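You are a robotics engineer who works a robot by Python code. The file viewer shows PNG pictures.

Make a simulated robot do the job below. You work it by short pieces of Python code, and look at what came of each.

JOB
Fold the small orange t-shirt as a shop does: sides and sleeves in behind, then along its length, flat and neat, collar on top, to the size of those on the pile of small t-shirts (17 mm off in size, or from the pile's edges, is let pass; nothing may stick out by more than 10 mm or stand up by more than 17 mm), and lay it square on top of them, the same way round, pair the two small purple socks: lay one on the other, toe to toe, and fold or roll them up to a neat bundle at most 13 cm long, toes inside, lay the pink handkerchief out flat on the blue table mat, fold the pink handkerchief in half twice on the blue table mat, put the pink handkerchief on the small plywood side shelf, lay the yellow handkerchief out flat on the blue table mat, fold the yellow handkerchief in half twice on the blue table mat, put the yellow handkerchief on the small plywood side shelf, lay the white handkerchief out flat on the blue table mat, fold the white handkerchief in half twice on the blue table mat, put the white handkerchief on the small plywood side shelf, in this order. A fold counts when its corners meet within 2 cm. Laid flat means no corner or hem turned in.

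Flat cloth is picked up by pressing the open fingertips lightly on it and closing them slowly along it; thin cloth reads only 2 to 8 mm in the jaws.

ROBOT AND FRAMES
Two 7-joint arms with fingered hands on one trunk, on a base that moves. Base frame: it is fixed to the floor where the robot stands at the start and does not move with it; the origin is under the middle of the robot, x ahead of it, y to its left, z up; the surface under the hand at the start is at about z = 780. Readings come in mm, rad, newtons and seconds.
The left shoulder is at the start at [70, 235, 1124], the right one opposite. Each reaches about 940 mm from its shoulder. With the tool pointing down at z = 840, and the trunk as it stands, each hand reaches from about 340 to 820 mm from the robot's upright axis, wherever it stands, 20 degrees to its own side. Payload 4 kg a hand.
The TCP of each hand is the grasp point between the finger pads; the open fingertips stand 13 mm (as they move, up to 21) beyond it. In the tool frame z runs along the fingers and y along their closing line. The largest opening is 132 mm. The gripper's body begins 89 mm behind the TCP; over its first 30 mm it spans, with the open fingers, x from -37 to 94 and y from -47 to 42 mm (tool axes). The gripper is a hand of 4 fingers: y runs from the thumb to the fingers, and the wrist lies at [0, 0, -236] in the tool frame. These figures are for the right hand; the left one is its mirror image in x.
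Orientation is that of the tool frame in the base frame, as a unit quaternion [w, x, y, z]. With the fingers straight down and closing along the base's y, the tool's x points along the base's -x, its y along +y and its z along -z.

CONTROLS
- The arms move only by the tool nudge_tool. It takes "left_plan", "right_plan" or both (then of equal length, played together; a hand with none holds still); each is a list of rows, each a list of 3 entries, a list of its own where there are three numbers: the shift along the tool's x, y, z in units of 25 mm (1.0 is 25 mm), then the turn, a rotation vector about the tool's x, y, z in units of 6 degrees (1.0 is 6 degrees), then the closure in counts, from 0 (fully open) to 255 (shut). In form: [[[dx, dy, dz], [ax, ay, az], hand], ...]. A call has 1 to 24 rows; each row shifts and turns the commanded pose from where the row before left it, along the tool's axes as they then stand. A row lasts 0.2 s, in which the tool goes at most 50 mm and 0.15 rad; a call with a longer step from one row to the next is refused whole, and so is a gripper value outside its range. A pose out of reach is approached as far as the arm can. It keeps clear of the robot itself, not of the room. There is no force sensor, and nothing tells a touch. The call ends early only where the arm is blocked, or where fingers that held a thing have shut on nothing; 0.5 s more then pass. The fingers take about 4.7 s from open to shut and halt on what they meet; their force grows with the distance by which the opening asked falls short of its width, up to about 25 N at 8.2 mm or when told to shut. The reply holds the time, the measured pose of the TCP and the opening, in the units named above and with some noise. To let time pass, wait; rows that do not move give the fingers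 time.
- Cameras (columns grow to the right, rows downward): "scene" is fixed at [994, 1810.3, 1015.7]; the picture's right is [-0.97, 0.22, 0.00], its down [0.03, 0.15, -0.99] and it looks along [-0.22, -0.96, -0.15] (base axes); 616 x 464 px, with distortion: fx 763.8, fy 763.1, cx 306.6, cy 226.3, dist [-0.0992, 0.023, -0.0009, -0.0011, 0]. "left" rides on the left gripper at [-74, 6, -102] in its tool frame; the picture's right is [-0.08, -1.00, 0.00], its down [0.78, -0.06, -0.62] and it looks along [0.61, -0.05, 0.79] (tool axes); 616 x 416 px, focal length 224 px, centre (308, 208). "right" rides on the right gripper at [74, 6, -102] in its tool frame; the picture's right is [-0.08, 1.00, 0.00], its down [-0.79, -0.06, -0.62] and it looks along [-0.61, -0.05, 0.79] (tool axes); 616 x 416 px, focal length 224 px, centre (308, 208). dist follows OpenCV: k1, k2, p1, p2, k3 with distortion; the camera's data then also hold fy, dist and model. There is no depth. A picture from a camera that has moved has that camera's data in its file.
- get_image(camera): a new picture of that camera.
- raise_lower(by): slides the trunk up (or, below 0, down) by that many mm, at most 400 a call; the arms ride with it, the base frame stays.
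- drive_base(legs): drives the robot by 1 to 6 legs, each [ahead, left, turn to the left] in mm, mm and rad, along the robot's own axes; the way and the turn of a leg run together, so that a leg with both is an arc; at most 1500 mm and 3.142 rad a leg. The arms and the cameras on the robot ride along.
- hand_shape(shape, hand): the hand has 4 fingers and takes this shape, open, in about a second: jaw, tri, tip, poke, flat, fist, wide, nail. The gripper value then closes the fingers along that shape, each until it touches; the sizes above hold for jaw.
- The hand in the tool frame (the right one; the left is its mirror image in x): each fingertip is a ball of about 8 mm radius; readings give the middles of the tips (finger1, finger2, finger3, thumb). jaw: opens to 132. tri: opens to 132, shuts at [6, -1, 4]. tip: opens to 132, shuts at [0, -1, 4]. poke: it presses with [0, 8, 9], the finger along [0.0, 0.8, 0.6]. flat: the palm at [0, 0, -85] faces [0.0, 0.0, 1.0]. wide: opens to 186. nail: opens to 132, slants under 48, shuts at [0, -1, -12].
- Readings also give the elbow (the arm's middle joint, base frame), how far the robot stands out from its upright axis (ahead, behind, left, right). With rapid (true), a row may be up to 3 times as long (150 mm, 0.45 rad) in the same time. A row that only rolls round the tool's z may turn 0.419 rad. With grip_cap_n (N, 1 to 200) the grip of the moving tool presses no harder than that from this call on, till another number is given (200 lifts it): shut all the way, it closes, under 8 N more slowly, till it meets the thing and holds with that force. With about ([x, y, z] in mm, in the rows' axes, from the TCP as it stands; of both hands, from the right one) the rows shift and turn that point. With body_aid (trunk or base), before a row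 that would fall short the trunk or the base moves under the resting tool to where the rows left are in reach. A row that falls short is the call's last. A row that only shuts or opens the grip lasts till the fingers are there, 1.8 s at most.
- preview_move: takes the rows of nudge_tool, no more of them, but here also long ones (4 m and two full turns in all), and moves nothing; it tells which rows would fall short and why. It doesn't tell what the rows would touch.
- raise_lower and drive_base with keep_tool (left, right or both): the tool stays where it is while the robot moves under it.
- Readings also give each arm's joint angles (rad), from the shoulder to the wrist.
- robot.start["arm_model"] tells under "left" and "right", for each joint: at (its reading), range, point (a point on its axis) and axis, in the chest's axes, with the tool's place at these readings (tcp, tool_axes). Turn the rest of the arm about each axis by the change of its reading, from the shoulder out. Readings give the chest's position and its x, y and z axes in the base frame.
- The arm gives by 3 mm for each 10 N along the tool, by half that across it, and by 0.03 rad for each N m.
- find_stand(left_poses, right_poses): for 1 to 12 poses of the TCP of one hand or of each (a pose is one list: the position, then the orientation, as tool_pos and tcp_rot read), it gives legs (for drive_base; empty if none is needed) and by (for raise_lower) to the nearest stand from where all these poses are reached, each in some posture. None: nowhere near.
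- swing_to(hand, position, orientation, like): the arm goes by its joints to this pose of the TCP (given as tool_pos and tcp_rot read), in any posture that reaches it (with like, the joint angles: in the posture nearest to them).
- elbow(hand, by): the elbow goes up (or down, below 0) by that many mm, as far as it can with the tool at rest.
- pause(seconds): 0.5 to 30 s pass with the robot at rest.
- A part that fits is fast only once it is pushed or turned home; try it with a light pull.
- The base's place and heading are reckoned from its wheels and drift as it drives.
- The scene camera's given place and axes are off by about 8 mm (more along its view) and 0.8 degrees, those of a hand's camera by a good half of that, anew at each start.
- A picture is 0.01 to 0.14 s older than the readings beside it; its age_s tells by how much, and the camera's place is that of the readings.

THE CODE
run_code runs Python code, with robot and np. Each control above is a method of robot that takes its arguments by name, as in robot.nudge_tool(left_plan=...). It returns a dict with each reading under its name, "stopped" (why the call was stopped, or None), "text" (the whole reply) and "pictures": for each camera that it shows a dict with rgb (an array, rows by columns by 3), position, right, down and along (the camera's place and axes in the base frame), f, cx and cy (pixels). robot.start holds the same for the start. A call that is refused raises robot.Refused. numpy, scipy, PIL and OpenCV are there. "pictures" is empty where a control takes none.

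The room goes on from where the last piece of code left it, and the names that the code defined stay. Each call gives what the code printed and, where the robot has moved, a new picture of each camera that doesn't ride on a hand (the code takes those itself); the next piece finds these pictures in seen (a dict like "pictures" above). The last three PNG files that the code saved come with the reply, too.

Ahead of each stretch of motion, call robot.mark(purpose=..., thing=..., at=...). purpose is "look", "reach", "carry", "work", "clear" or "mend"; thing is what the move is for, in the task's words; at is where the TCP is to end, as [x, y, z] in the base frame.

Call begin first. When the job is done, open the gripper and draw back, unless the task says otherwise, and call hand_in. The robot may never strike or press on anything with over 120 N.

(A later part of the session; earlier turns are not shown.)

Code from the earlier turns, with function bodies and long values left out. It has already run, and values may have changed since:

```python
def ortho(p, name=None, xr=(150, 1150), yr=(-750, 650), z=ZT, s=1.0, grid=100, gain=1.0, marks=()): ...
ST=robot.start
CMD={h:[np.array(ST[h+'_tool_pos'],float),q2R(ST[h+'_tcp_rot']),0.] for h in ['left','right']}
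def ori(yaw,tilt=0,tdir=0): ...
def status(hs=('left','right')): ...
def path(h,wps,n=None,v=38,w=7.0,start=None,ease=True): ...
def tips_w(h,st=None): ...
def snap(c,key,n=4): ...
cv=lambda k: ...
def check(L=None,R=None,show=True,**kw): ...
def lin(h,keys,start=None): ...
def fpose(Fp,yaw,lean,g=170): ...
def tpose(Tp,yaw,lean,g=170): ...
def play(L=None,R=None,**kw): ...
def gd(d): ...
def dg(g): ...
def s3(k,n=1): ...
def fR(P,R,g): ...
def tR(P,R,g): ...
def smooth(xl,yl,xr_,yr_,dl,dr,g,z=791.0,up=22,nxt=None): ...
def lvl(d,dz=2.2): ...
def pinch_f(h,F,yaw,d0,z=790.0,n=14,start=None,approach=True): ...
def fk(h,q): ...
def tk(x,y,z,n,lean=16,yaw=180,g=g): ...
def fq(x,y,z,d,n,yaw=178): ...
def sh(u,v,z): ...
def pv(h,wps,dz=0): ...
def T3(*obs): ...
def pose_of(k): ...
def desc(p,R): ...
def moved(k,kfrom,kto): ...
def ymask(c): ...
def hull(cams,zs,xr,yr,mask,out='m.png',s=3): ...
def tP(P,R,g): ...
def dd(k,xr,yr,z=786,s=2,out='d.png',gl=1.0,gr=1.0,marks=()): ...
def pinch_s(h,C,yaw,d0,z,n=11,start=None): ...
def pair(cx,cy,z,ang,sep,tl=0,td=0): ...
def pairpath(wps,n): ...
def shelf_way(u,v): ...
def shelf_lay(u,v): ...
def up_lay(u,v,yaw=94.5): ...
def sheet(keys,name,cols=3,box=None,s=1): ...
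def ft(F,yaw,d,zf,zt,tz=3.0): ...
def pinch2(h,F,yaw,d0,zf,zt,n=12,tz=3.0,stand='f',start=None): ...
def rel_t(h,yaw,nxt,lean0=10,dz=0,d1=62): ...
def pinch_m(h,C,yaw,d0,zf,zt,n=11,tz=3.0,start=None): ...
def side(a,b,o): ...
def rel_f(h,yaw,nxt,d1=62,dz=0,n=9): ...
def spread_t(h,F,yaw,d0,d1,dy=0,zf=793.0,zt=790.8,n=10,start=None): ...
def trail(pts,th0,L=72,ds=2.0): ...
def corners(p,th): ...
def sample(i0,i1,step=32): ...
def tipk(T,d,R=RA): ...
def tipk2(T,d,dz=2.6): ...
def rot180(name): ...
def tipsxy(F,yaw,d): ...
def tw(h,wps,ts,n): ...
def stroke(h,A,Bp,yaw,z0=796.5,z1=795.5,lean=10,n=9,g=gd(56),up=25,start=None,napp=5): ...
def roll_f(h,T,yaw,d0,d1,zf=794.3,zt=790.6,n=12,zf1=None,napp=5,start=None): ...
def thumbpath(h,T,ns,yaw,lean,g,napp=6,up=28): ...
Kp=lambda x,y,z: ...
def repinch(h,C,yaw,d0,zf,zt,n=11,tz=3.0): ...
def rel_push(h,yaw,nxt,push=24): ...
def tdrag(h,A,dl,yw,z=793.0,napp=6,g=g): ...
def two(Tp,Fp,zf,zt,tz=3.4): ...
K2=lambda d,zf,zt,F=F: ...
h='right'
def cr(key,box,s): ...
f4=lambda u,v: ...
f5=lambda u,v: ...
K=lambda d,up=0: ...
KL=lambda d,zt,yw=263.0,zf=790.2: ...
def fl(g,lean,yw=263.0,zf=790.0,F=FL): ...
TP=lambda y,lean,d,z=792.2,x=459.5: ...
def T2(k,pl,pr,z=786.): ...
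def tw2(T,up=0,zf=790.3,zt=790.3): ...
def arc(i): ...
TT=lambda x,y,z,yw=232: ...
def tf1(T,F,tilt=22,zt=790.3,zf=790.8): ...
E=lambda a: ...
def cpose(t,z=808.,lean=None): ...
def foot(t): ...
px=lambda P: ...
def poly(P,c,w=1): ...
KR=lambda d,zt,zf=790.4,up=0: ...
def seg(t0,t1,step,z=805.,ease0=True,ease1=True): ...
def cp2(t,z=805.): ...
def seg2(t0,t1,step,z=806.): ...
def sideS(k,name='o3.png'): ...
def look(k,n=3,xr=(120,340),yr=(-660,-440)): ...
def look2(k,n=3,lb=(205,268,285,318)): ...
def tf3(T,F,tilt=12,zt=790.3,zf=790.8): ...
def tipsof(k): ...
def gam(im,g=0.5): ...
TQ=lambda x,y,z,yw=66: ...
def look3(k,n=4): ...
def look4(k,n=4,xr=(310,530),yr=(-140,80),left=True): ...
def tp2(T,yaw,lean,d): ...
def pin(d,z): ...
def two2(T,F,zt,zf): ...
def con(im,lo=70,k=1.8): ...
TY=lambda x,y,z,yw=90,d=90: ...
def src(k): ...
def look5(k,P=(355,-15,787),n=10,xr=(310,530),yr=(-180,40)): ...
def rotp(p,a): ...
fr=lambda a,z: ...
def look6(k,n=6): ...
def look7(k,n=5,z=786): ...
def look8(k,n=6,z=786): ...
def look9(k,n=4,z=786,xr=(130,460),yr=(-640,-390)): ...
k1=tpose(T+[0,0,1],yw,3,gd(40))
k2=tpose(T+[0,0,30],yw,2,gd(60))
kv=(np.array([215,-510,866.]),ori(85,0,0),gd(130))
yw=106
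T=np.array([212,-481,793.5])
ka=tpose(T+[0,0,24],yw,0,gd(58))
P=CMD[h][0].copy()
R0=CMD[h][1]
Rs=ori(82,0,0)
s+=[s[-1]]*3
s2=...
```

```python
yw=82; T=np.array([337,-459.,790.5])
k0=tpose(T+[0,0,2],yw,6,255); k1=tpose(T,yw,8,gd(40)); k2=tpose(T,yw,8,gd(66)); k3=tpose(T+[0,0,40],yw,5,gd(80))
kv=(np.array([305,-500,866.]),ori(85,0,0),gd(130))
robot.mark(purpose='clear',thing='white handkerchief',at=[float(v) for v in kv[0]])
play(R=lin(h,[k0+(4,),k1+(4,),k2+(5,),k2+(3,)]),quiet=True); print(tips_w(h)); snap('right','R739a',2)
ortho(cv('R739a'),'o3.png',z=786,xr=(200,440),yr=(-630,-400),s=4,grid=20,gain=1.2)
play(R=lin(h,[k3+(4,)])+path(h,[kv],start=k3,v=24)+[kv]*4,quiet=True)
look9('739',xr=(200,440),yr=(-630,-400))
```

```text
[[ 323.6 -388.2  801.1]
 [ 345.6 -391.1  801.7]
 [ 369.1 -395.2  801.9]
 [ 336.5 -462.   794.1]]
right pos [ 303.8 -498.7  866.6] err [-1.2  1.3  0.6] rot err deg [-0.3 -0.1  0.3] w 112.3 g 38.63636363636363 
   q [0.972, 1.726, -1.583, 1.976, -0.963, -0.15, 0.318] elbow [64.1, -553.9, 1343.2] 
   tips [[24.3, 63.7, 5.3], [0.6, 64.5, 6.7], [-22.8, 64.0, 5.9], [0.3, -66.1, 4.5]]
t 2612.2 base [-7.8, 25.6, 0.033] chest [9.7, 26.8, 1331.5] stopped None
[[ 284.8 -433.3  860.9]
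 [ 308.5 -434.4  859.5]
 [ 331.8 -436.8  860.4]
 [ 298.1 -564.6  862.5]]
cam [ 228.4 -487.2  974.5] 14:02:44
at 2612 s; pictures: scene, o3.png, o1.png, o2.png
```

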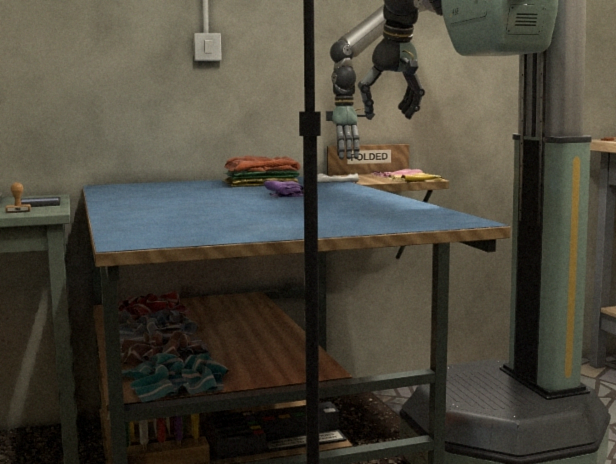

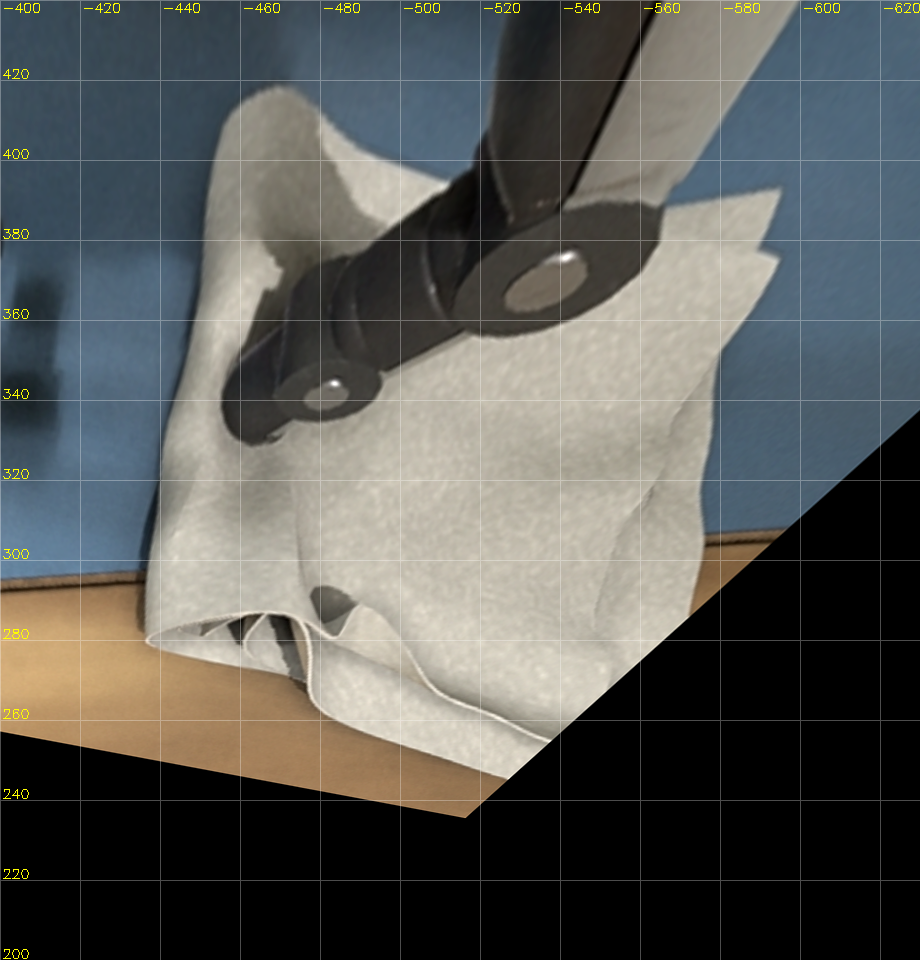

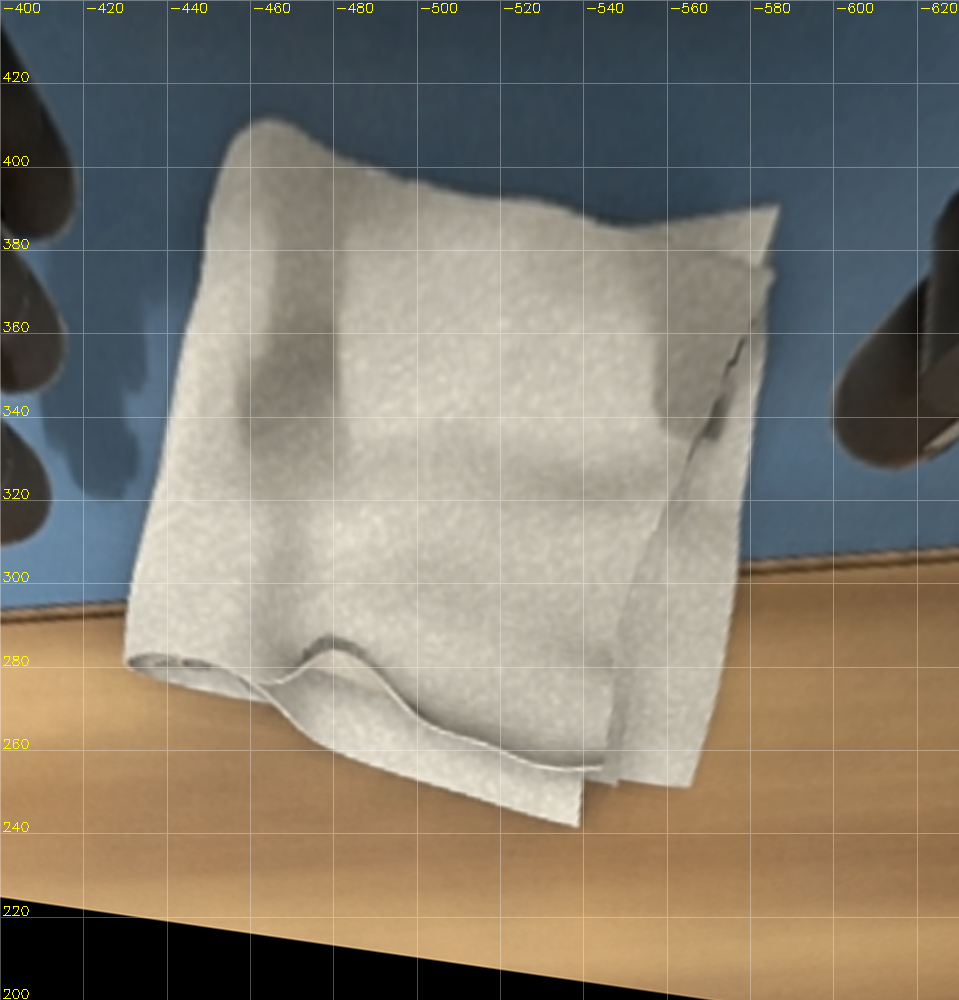

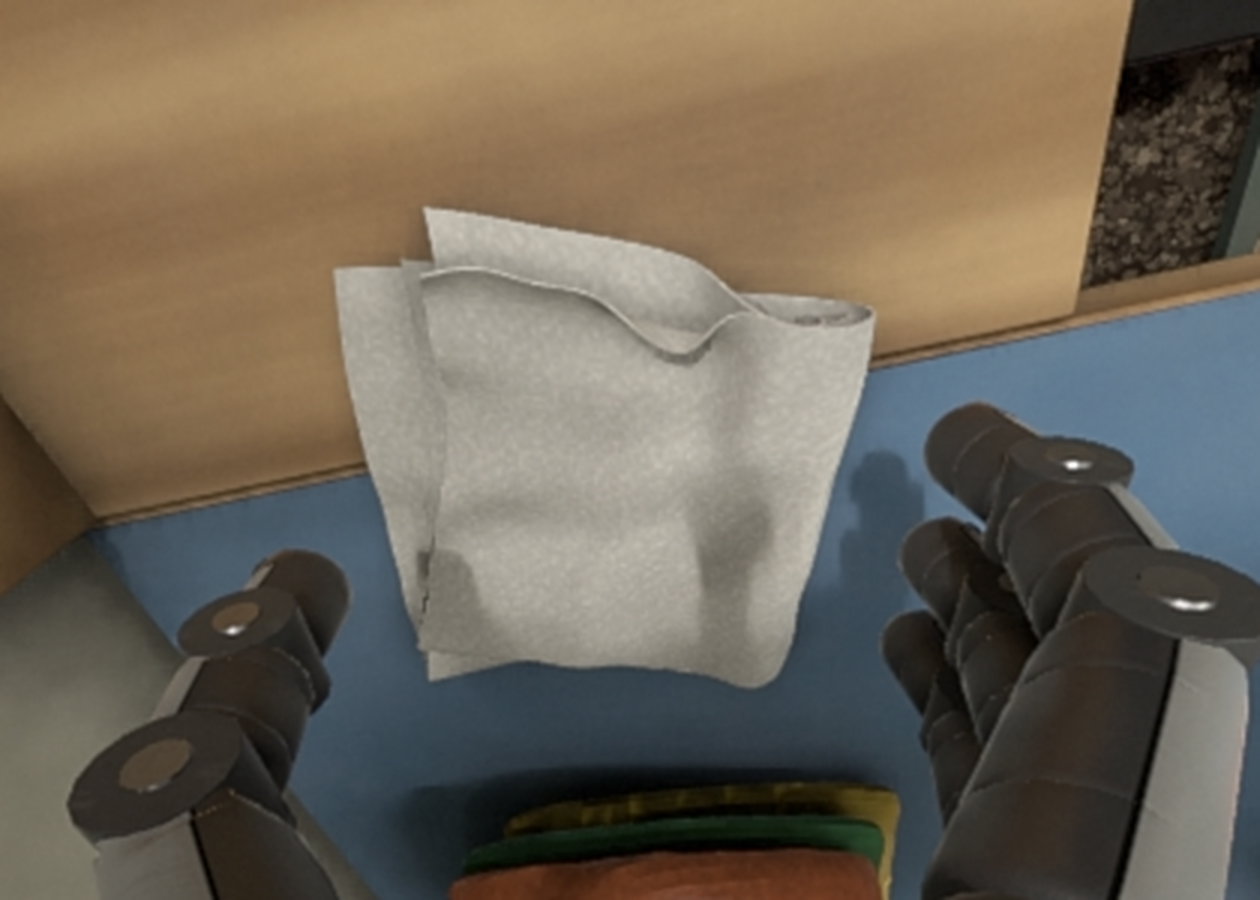

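```python
PV=np.array([400,-458.])
fr=lambda a,z: fpose((*rotp((335,-545),a),z),75+a,10,gd(64))
kh=fr(0,820)
kv=(np.array([305,-505,864.]),ori(88,0,0),gd(130))
s=path(h,[kh],v=22,w=6)+lin(h,[kh+(8,),fr(0,791)+(5,),fr(0,791)+(1,),fr(5.5,791)+(4,),fr(11,791)+(4,),fr(11,791)+(1,),fr(11,822)+(3,),kv+(5,),kv+(6,)],start=kh)
robot.mark(purpose='mend',thing='white handkerchief',at=[float(v) for v in fr(11,791)[0]])
play(R=s,quiet=True)
look9('740',xr=(200,440),yr=(-630,-400))
```

```text
right pos [ 304.6 -503.6  864.4] err [-0.4  1.4  0.4] rot err deg [-0.5 -0.2 -0.1] w 111.3 g 38.63636363636363 
   q [0.909, 1.726, -1.536, 1.962, -0.944, -0.145, 0.262] elbow [66.1, -554.1, 1345.0] 
   tips [[23.6, 63.8, 4.8], [-0.6, 63.2, 4.5], [-22.5, 64.0, 5.5], [-1.1, -65.3, 4.4]]
t 2621.4 base [-7.8, 25.6, 0.033] chest [9.8, 26.7, 1331.5] stopped None
[[ 283.3 -439.   859. ]
 [ 307.5 -440.5  859.4]
 [ 329.4 -440.5  858.5]
 [ 303.4 -568.9  860.5]]
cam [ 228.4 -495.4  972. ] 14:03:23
at 2621 s; pictures: scene, o1.png, o2.png
```

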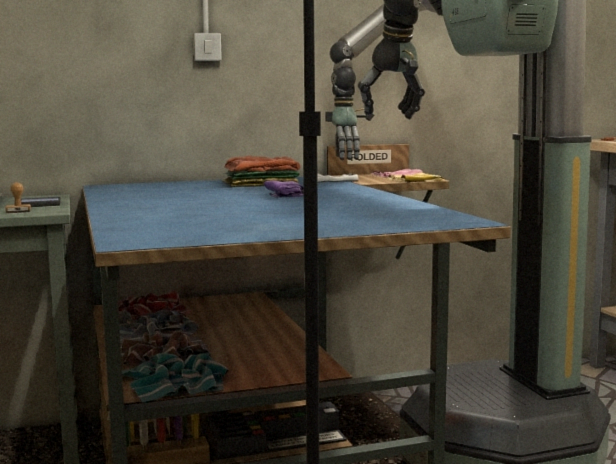

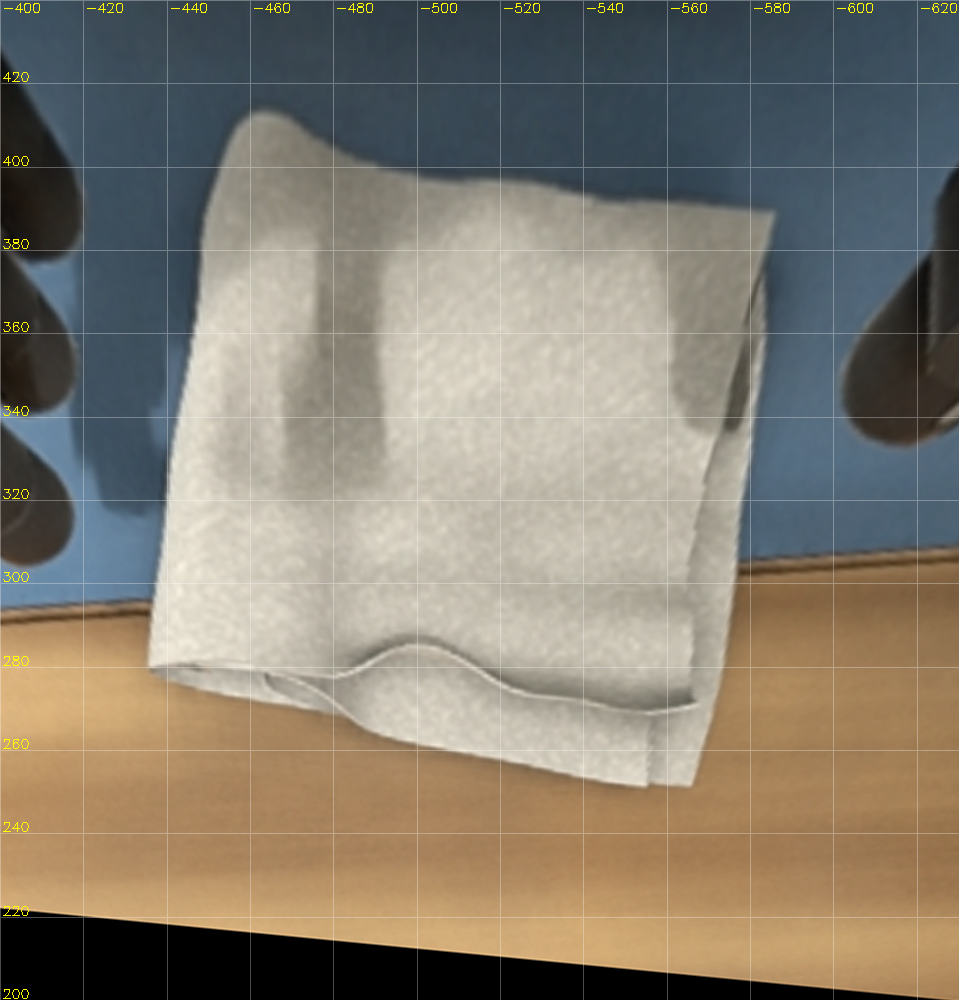

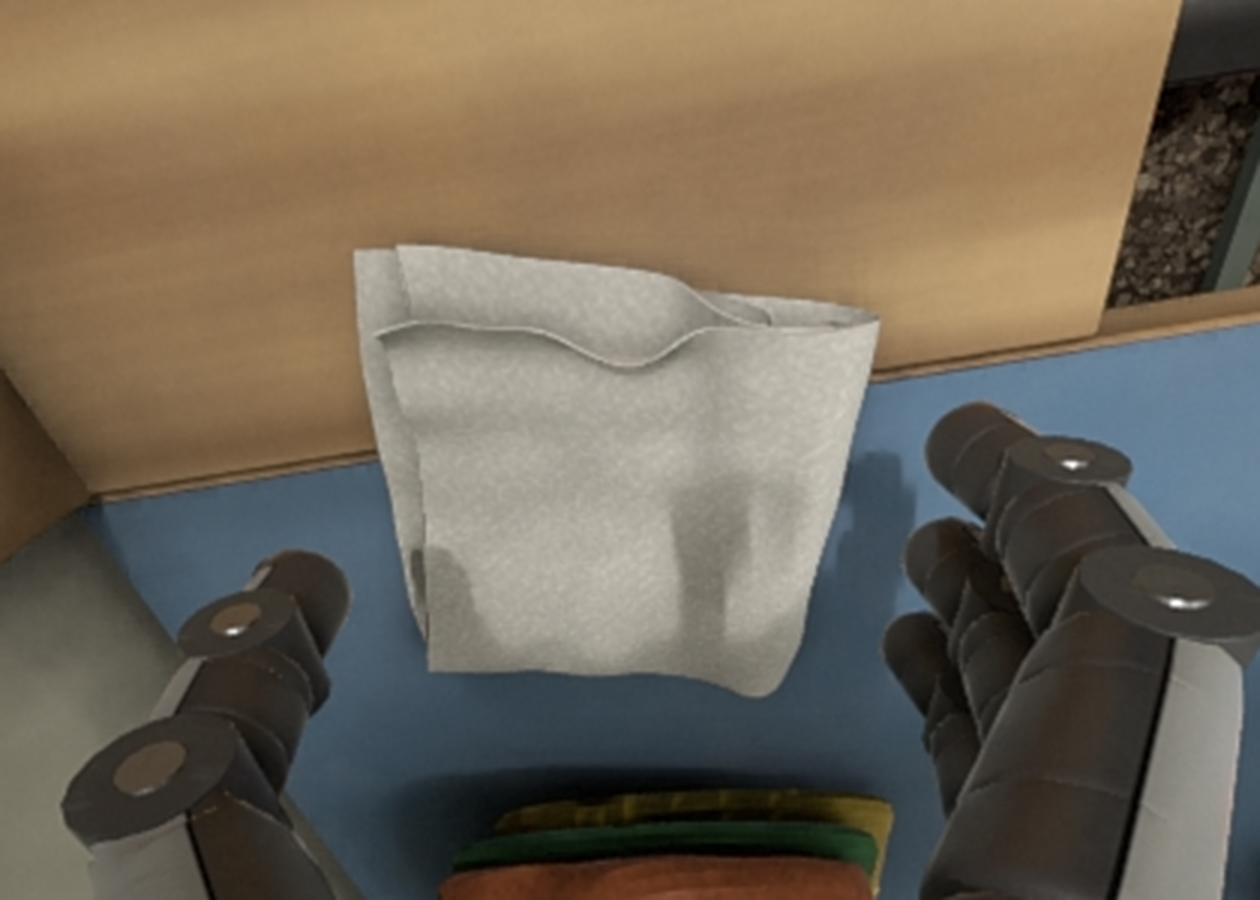

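```python
f0=fpose((333,-548,820),80,10,gd(64)); f1=fpose((333,-548,791),80,10,gd(64)); f2=fpose((334,-556,791),83,10,gd(64)); f3=fpose((334,-556,824),83,10,gd(64))
s=path(h,[f0],v=22,w=6)+lin(h,[f0+(8,),f1+(5,),f1+(1,),f2+(4,),f2+(1,),f3+(3,)],start=f0)
Tp=(352,-548)
kh=two2(Tp,(298,-539),824,826); k1=two2(Tp,(298,-539),790.5,793); k2=two2(Tp,(268,-533),790.5,791); k3=two2(Tp,(259,-531),790.5,790); k4=two2(Tp,(250,-529),790.5,790); k5=two2(Tp,(246,-529),818,822)
kv=(np.array([300,-505,864.]),ori(120,0,0),gd(130))
s+=path(h,[kh],v=22,w=8,start=f3)+lin(h,[k1+(5,),k1+(1,),k2+(8,),k2+(3,),k3+(3,),k3+(8,),k4+(3,),k4+(6,),k5+(3,),kv+(7,),kv+(3,)],start=kh)
robot.mark(purpose='mend',thing='white handkerchief',at=[float(v) for v in k4[0]])
play(R=s,quiet=True)
look9('741',xr=(200,440),yr=(-630,-400)); snap('scene','S741',8); snap('left','L741',8); sideS('741')
```

```text
right pos [ 299.  -503.   864.1] err [-1.   2.   0.1] rot err deg [-0.4  0.   0.5] w 112.0 g 38.63636363636363 
   q [0.965, 1.735, -1.592, 1.969, -0.949, -0.147, -0.309] elbow [62.1, -554.0, 1343.9] 
   tips [[23.7, 63.0, 5.4], [0.5, 63.7, 6.2], [-23.3, 63.7, 5.8], [0.2, -64.4, 4.0]]
t 2641.7 base [-7.7, 25.6, 0.033] chest [9.6, 27.1, 1331.3] stopped None
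[[ 246.6 -460.8  858.5]
 [ 266.2 -448.4  857.6]
 [ 286.8 -436.3  857.9]
 [ 331.5 -558.6  860.4]]
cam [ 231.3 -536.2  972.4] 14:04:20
at 2642 s; pictures: scene, o1.png, o2.png, o3.png
```

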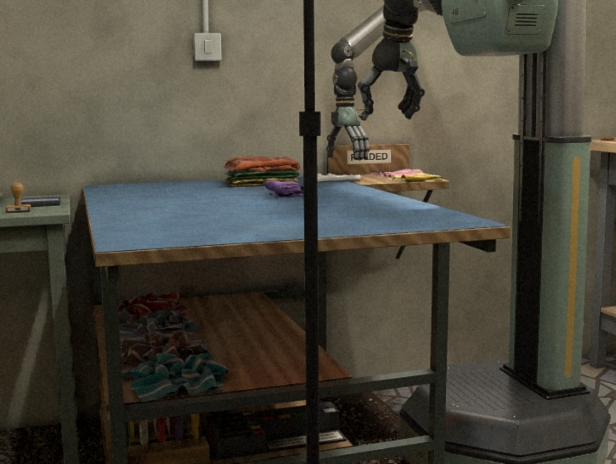

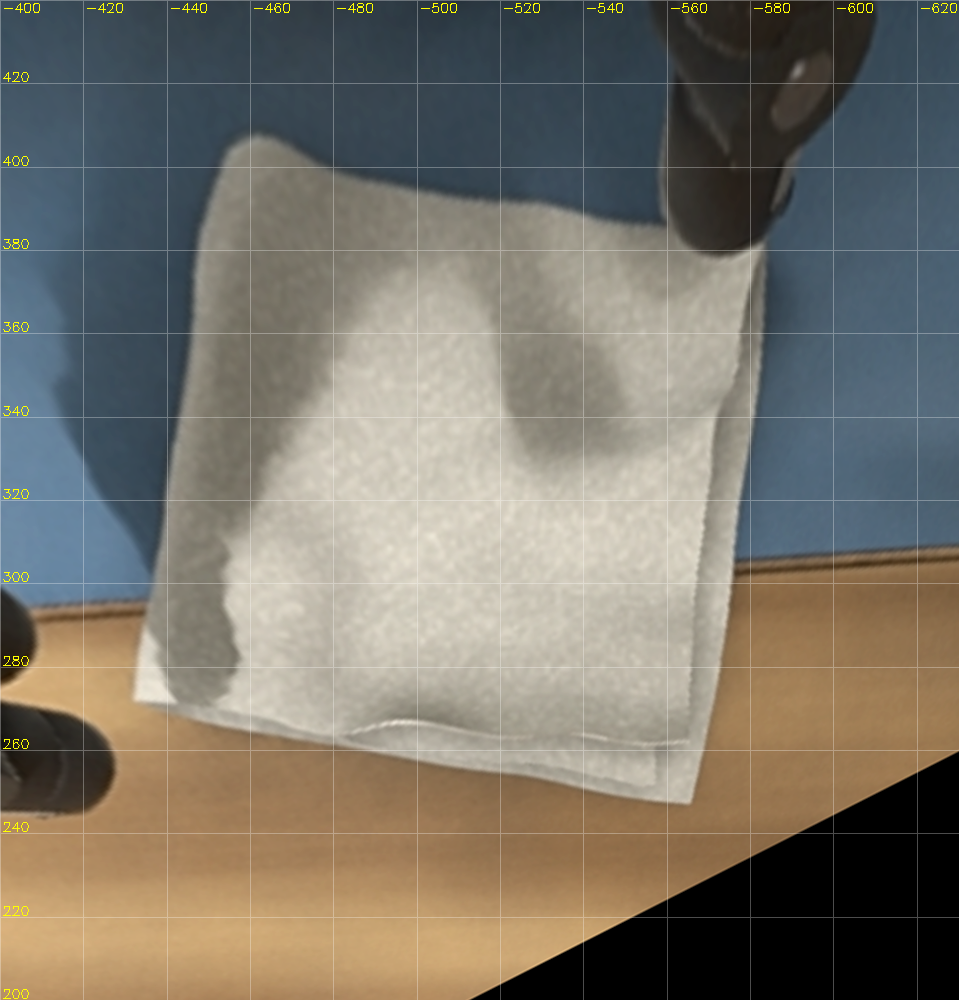

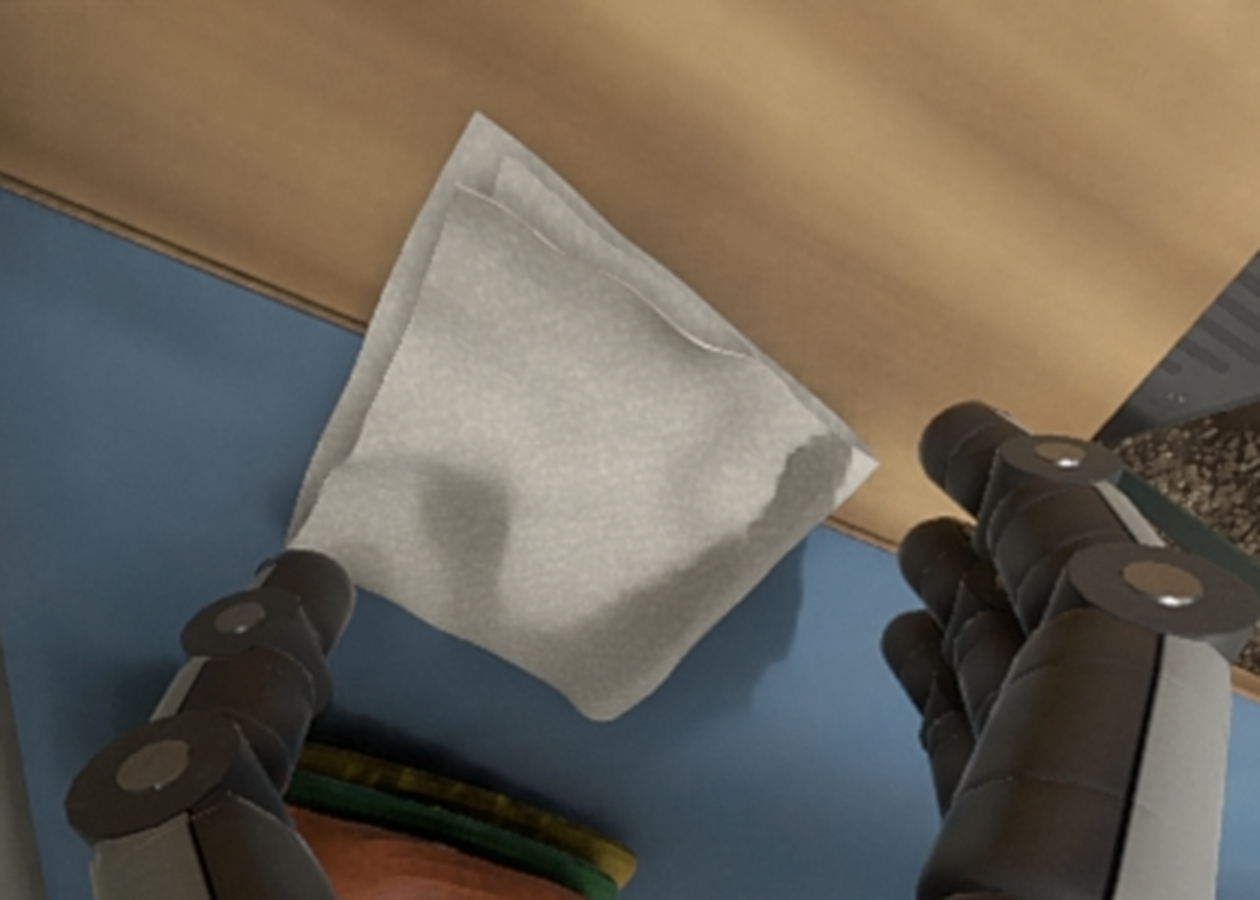

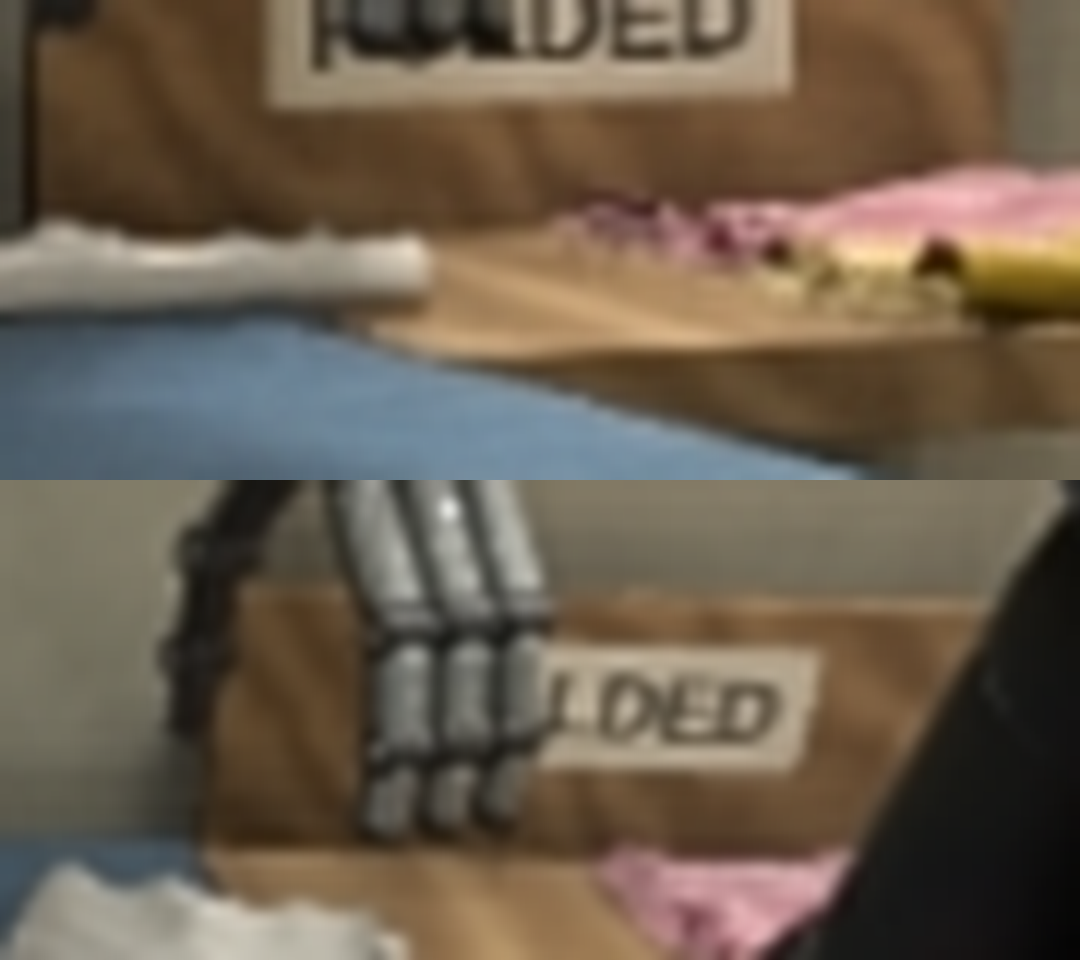

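```python
fs=lambda x,y,z,yw: fpose((x,y,z),yw,10,gd(70))
kh=fs(280,-503,818,170); k1=fs(277,-502,796,170); k2=fs(274,-501.5,791,170); k3=fs(226,-503,791,177)
s=path(h,[kh],v=22,w=7)+lin(h,[kh+(7,),k1+(4,),k2+(2,),k2+(1,)],start=kh)+path(h,[k3],n=10,start=k2)+[k3]
robot.mark(purpose='carry',thing='white handkerchief',at=[float(v) for v in fs(179,-506,791,183)[0]])
play(R=s,quiet=True)
look9('742',xr=(160,400),yr=(-630,-400))
```

```text
right pos [ 259.  -503.3  803.7] err [0.1 1.4 1.8] rot err deg [-0.6 -0.2  0.3] w 52.5 g 154.54545454545456 
   q [0.796, 1.775, -1.836, 1.99, -0.356, -0.251, -1.464] elbow [47.9, -553.2, 1353.0] 
   tips [[23.3, 34.0, 5.2], [0.2, 33.9, 5.1], [-22.7, 34.3, 4.9], [-0.5, -35.6, 2.2]]
t 2649.5 base [-7.7, 25.6, 0.033] chest [9.2, 27.2, 1331.5] stopped None
[[ 225.4 -525.2  792.8]
 [ 226.6 -502.1  792.7]
 [ 227.2 -479.2  792.6]
 [ 294.4 -504.4  807.9]]
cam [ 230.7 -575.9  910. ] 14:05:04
at 2650 s; pictures: scene, o1.png, o2.png
```

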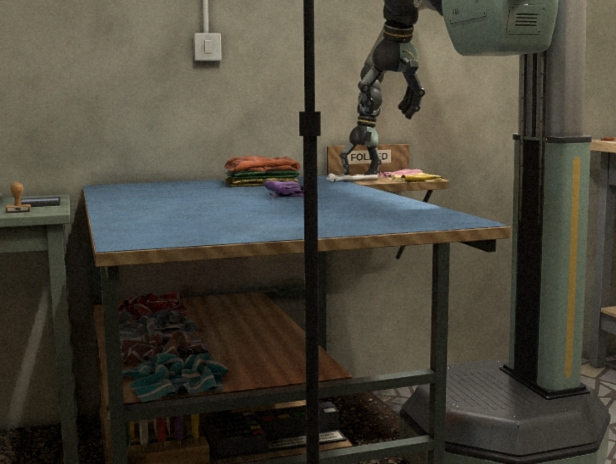

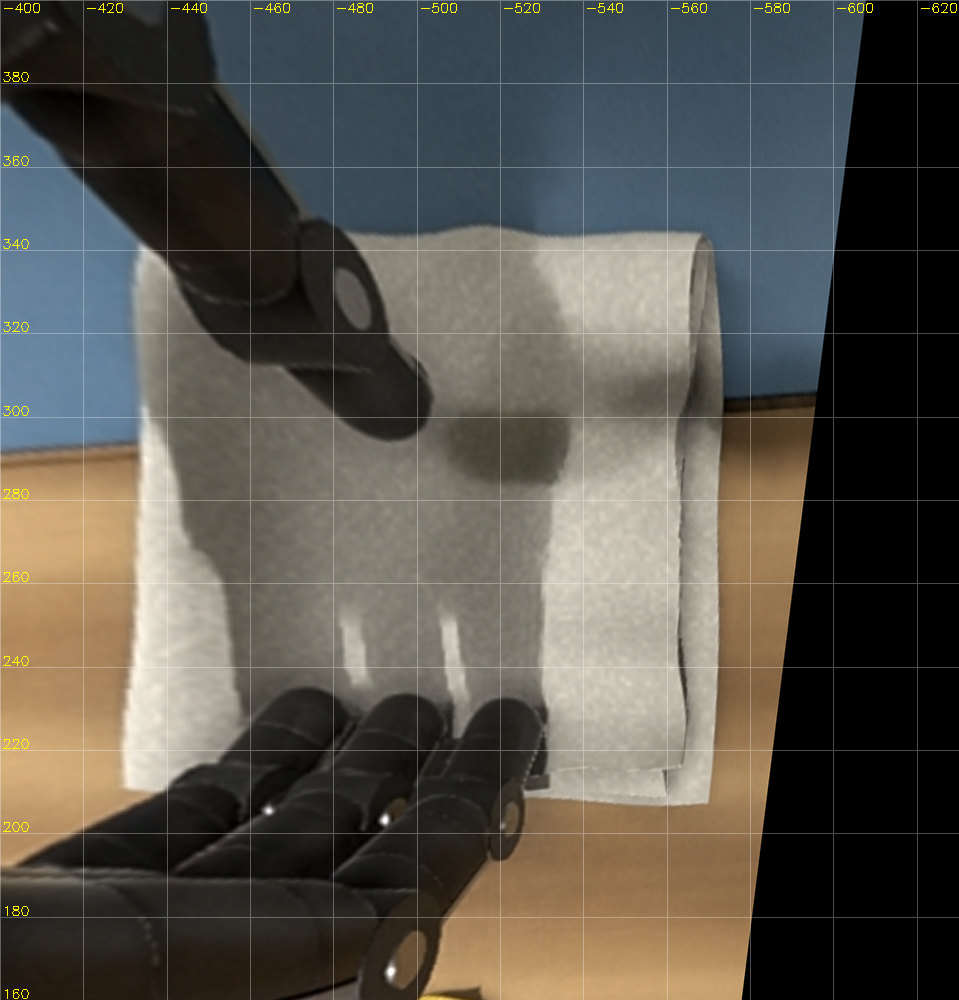

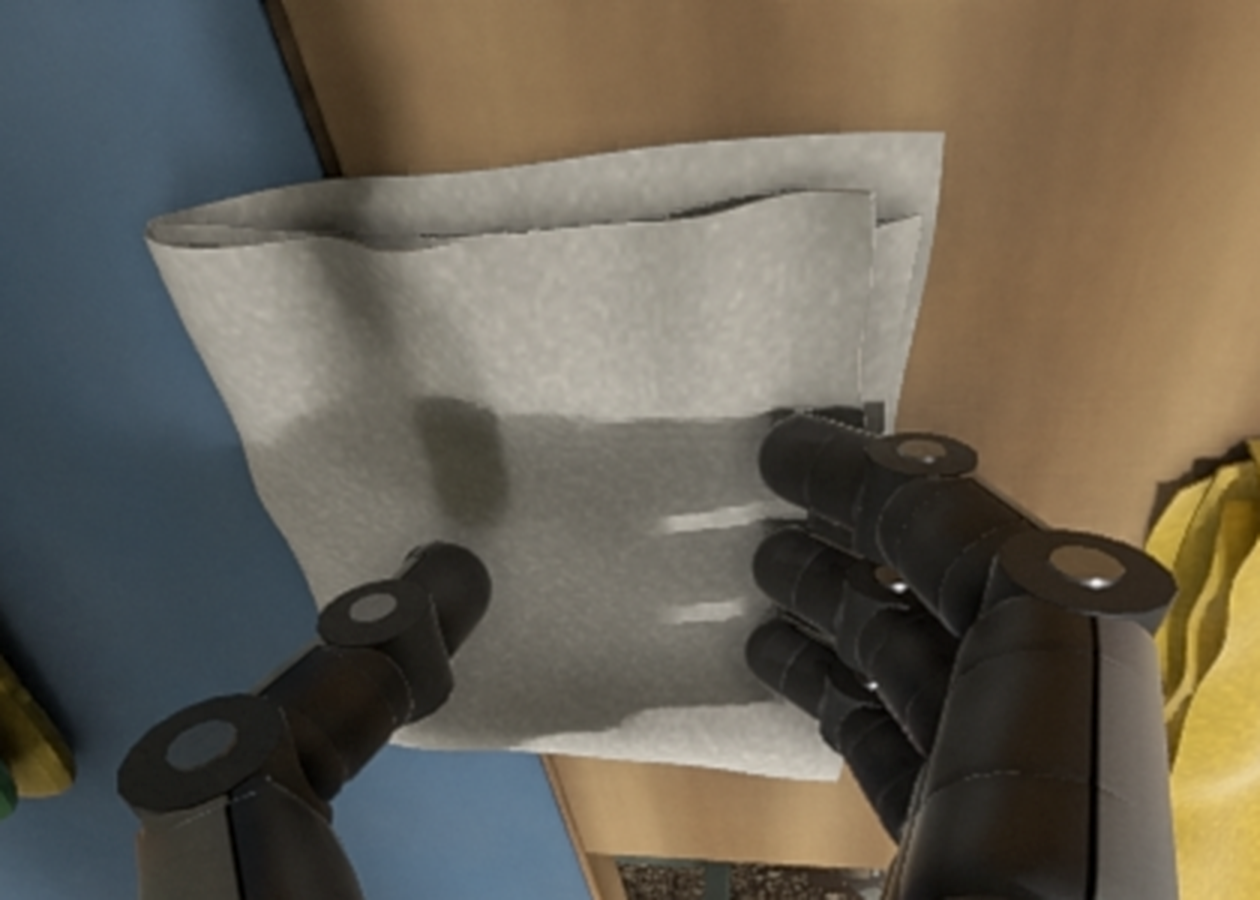

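```python
k4=fs(181,-505,791,182); k5=fs(181,-505,822,182)
kv=(np.array([222,-495,872.]),ori(110,0,0),gd(130))
s=path(h,[k4],n=10)+lin(h,[k4+(3,),k5+(4,)],start=k4)
robot.mark(purpose='carry',thing='white handkerchief',at=[float(v) for v in k4[0]])
play(R=s,quiet=True)
robot.mark(purpose='clear',thing='white handkerchief',at=[float(v) for v in kv[0]])
play(R=path(h,[kv],v=24,w=7)+[kv]*2,quiet=True)
look8('743',8)
```

```text
right pos [ 221.4 -493.1  872.9] err [-0.6  1.9  0.9] rot err deg [-0.4  0.1  0.2] w 110.2 g 38.63636363636363 
   q [0.89, 1.922, -1.676, 2.147, -0.798, -0.192, -0.182] elbow [11.0, -545.0, 1384.2] 
   tips [[22.6, 63.7, 6.0], [-0.3, 63.1, 5.3], [-22.6, 64.6, 4.9], [0.4, -64.4, 4.0]]
t 2656.6 base [-7.8, 25.6, 0.033] chest [9.3, 26.8, 1330.7] stopped None
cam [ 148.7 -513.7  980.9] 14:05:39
at 2657 s; pictures: scene, o1.png, o2.png, o3.png
```

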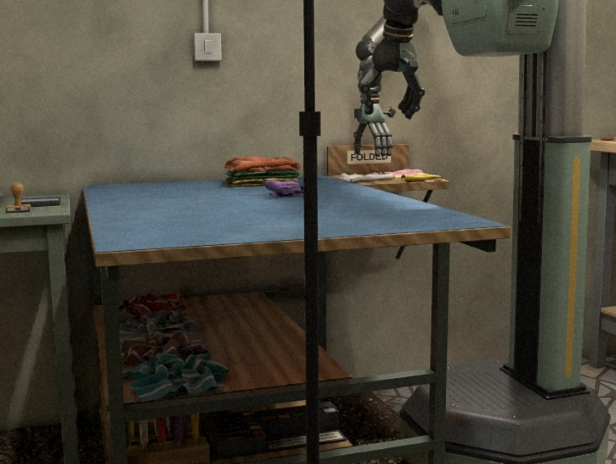

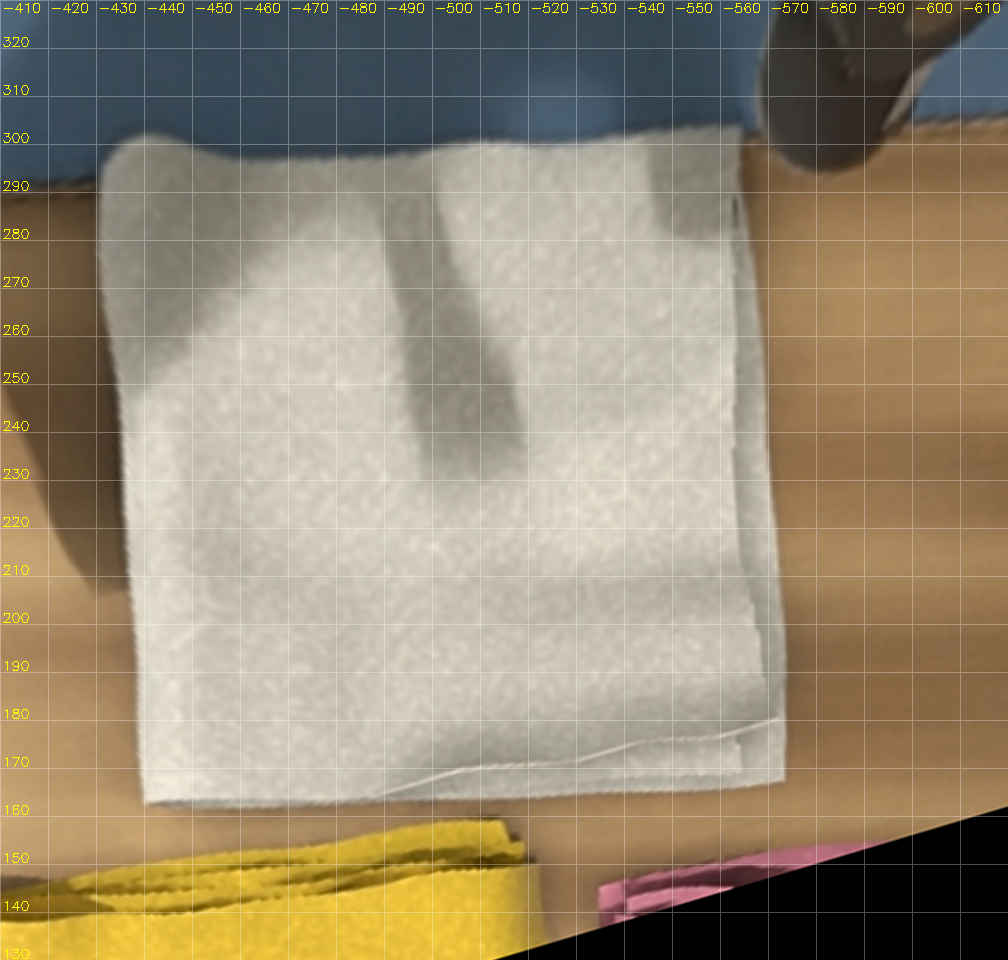

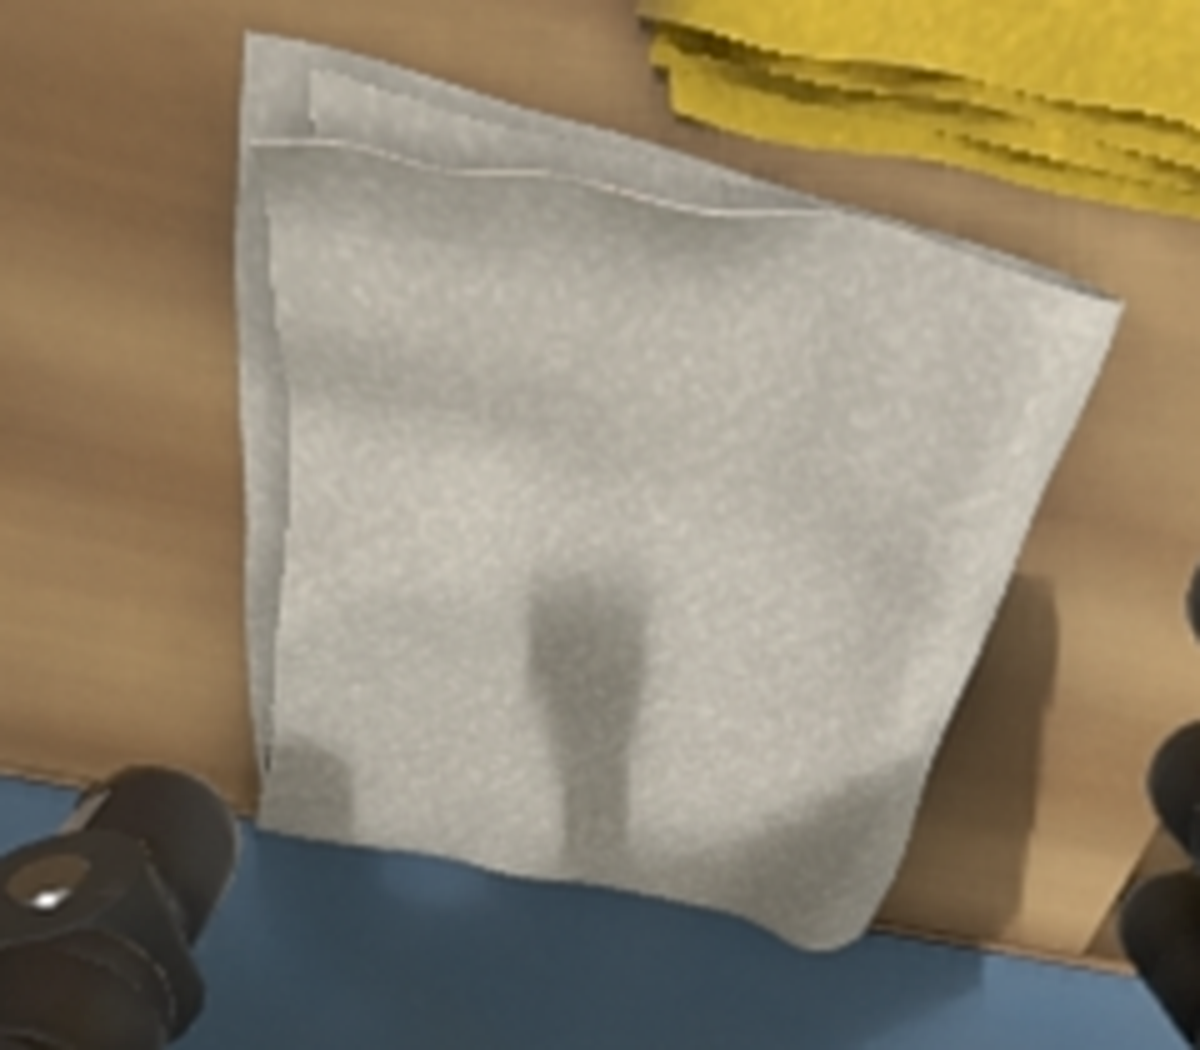

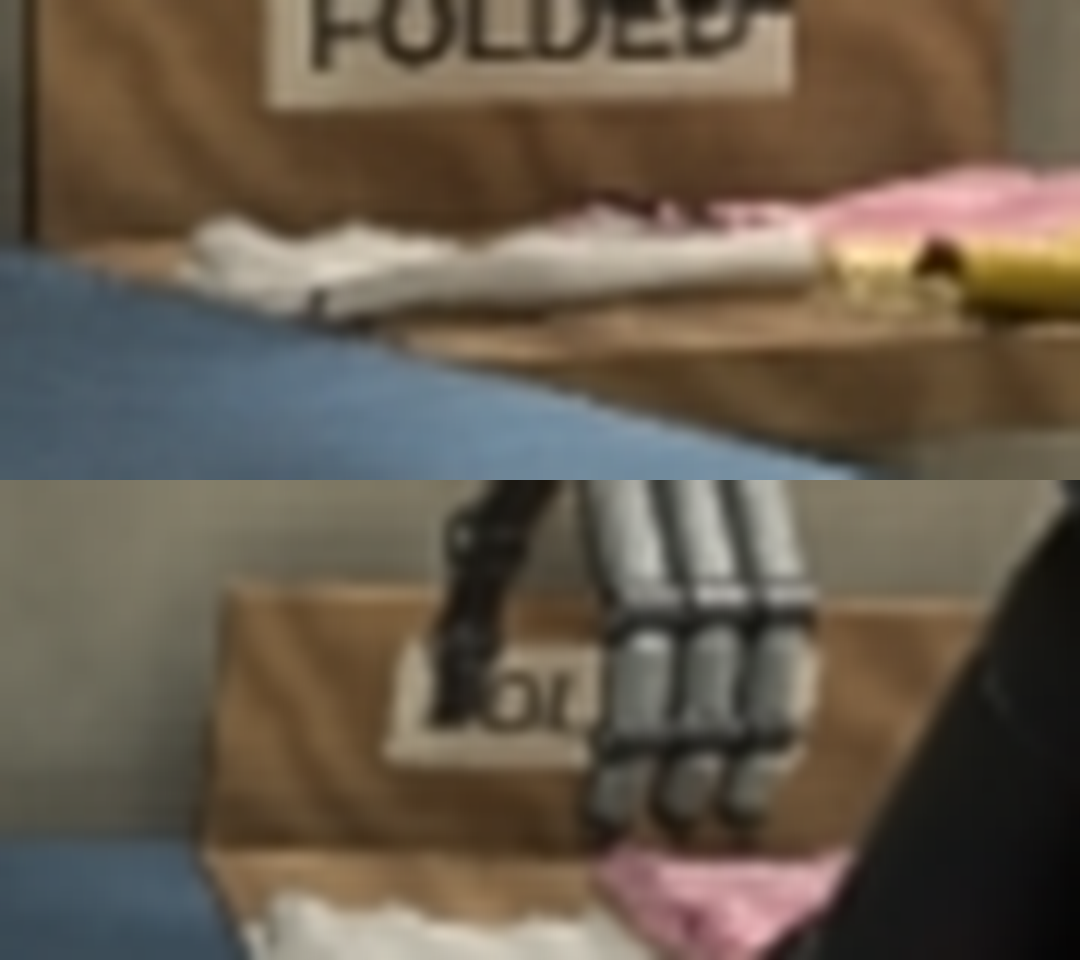

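```python
Tp=(255,-538)
kh=two2(Tp,(192,-555),822,826); k1=two2(Tp,(192,-555),789.5,796); k2=two2(Tp,(177,-559),789.5,792); k3=two2(Tp,(173,-560),789.5,788.5); k4=two2(Tp,(170,-561),789.5,788.5); k5=two2(Tp,(170,-561),820,824)
print(tipsof(k4),k4[0]+k4[1].apply([74,6,-102]))
kv=(np.array([232,-485,880.]),ori(130,0,0),gd(130))
s=path(h,[kh],v=22,w=7.5)+lin(h,[kh+(4,),k1+(5,),k1+(1,),k2+(5,),k3+(3,),k3+(10,),k4+(2,),k4+(10,),k5+(4,)],start=kh)
if check(R=s[::3]):
    robot.mark(purpose='work',thing='white handkerchief',at=[float(v) for v in k4[0]])
    play(R=s,quiet=True); snap('right','R744a',4)
    robot.mark(purpose='clear',thing='white handkerchief',at=[float(v) for v in kv[0]])
    play(R=path(h,[kv],v=24,w=7)+[kv]*4,quiet=True)
look8('744',8)
ortho(cv('R744a'),'o2.png',z=786,xr=(140,220),yr=(-600,-520),s=10,grid=10,gain=1.15); print(cv('R744a')['position'])
```

```text
[[ 176. -583.  789.]
 [ 170. -561.  789.]
 [ 164. -539.  789.]
 [ 255. -538.  790.]] [ 225.8 -622.6  895.3]
every row is in reach
right pos [ 231.3 -482.8  881. ] err [-0.7  2.2  1. ] rot err deg [-0.2 -0.2  0.3] w 110.2 g 38.63636363636363 
   q [0.852, 1.908, -1.611, 2.171, -0.82, -0.197, -0.487] elbow [18.1, -545.9, 1386.9] 
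   tips [[23.3, 62.6, 5.4], [0.2, 63.1, 4.5], [-22.6, 63.7, 6.9], [0.1, -65.2, 2.9]]
t 2672.9 base [-7.8, 25.6, 0.033] chest [9.3, 26.8, 1332.8] stopped None
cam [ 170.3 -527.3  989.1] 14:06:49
[ 232.  -618.9  936.2]
at 2673 s; pictures: scene, o1.png, o3.png, o2.png
```

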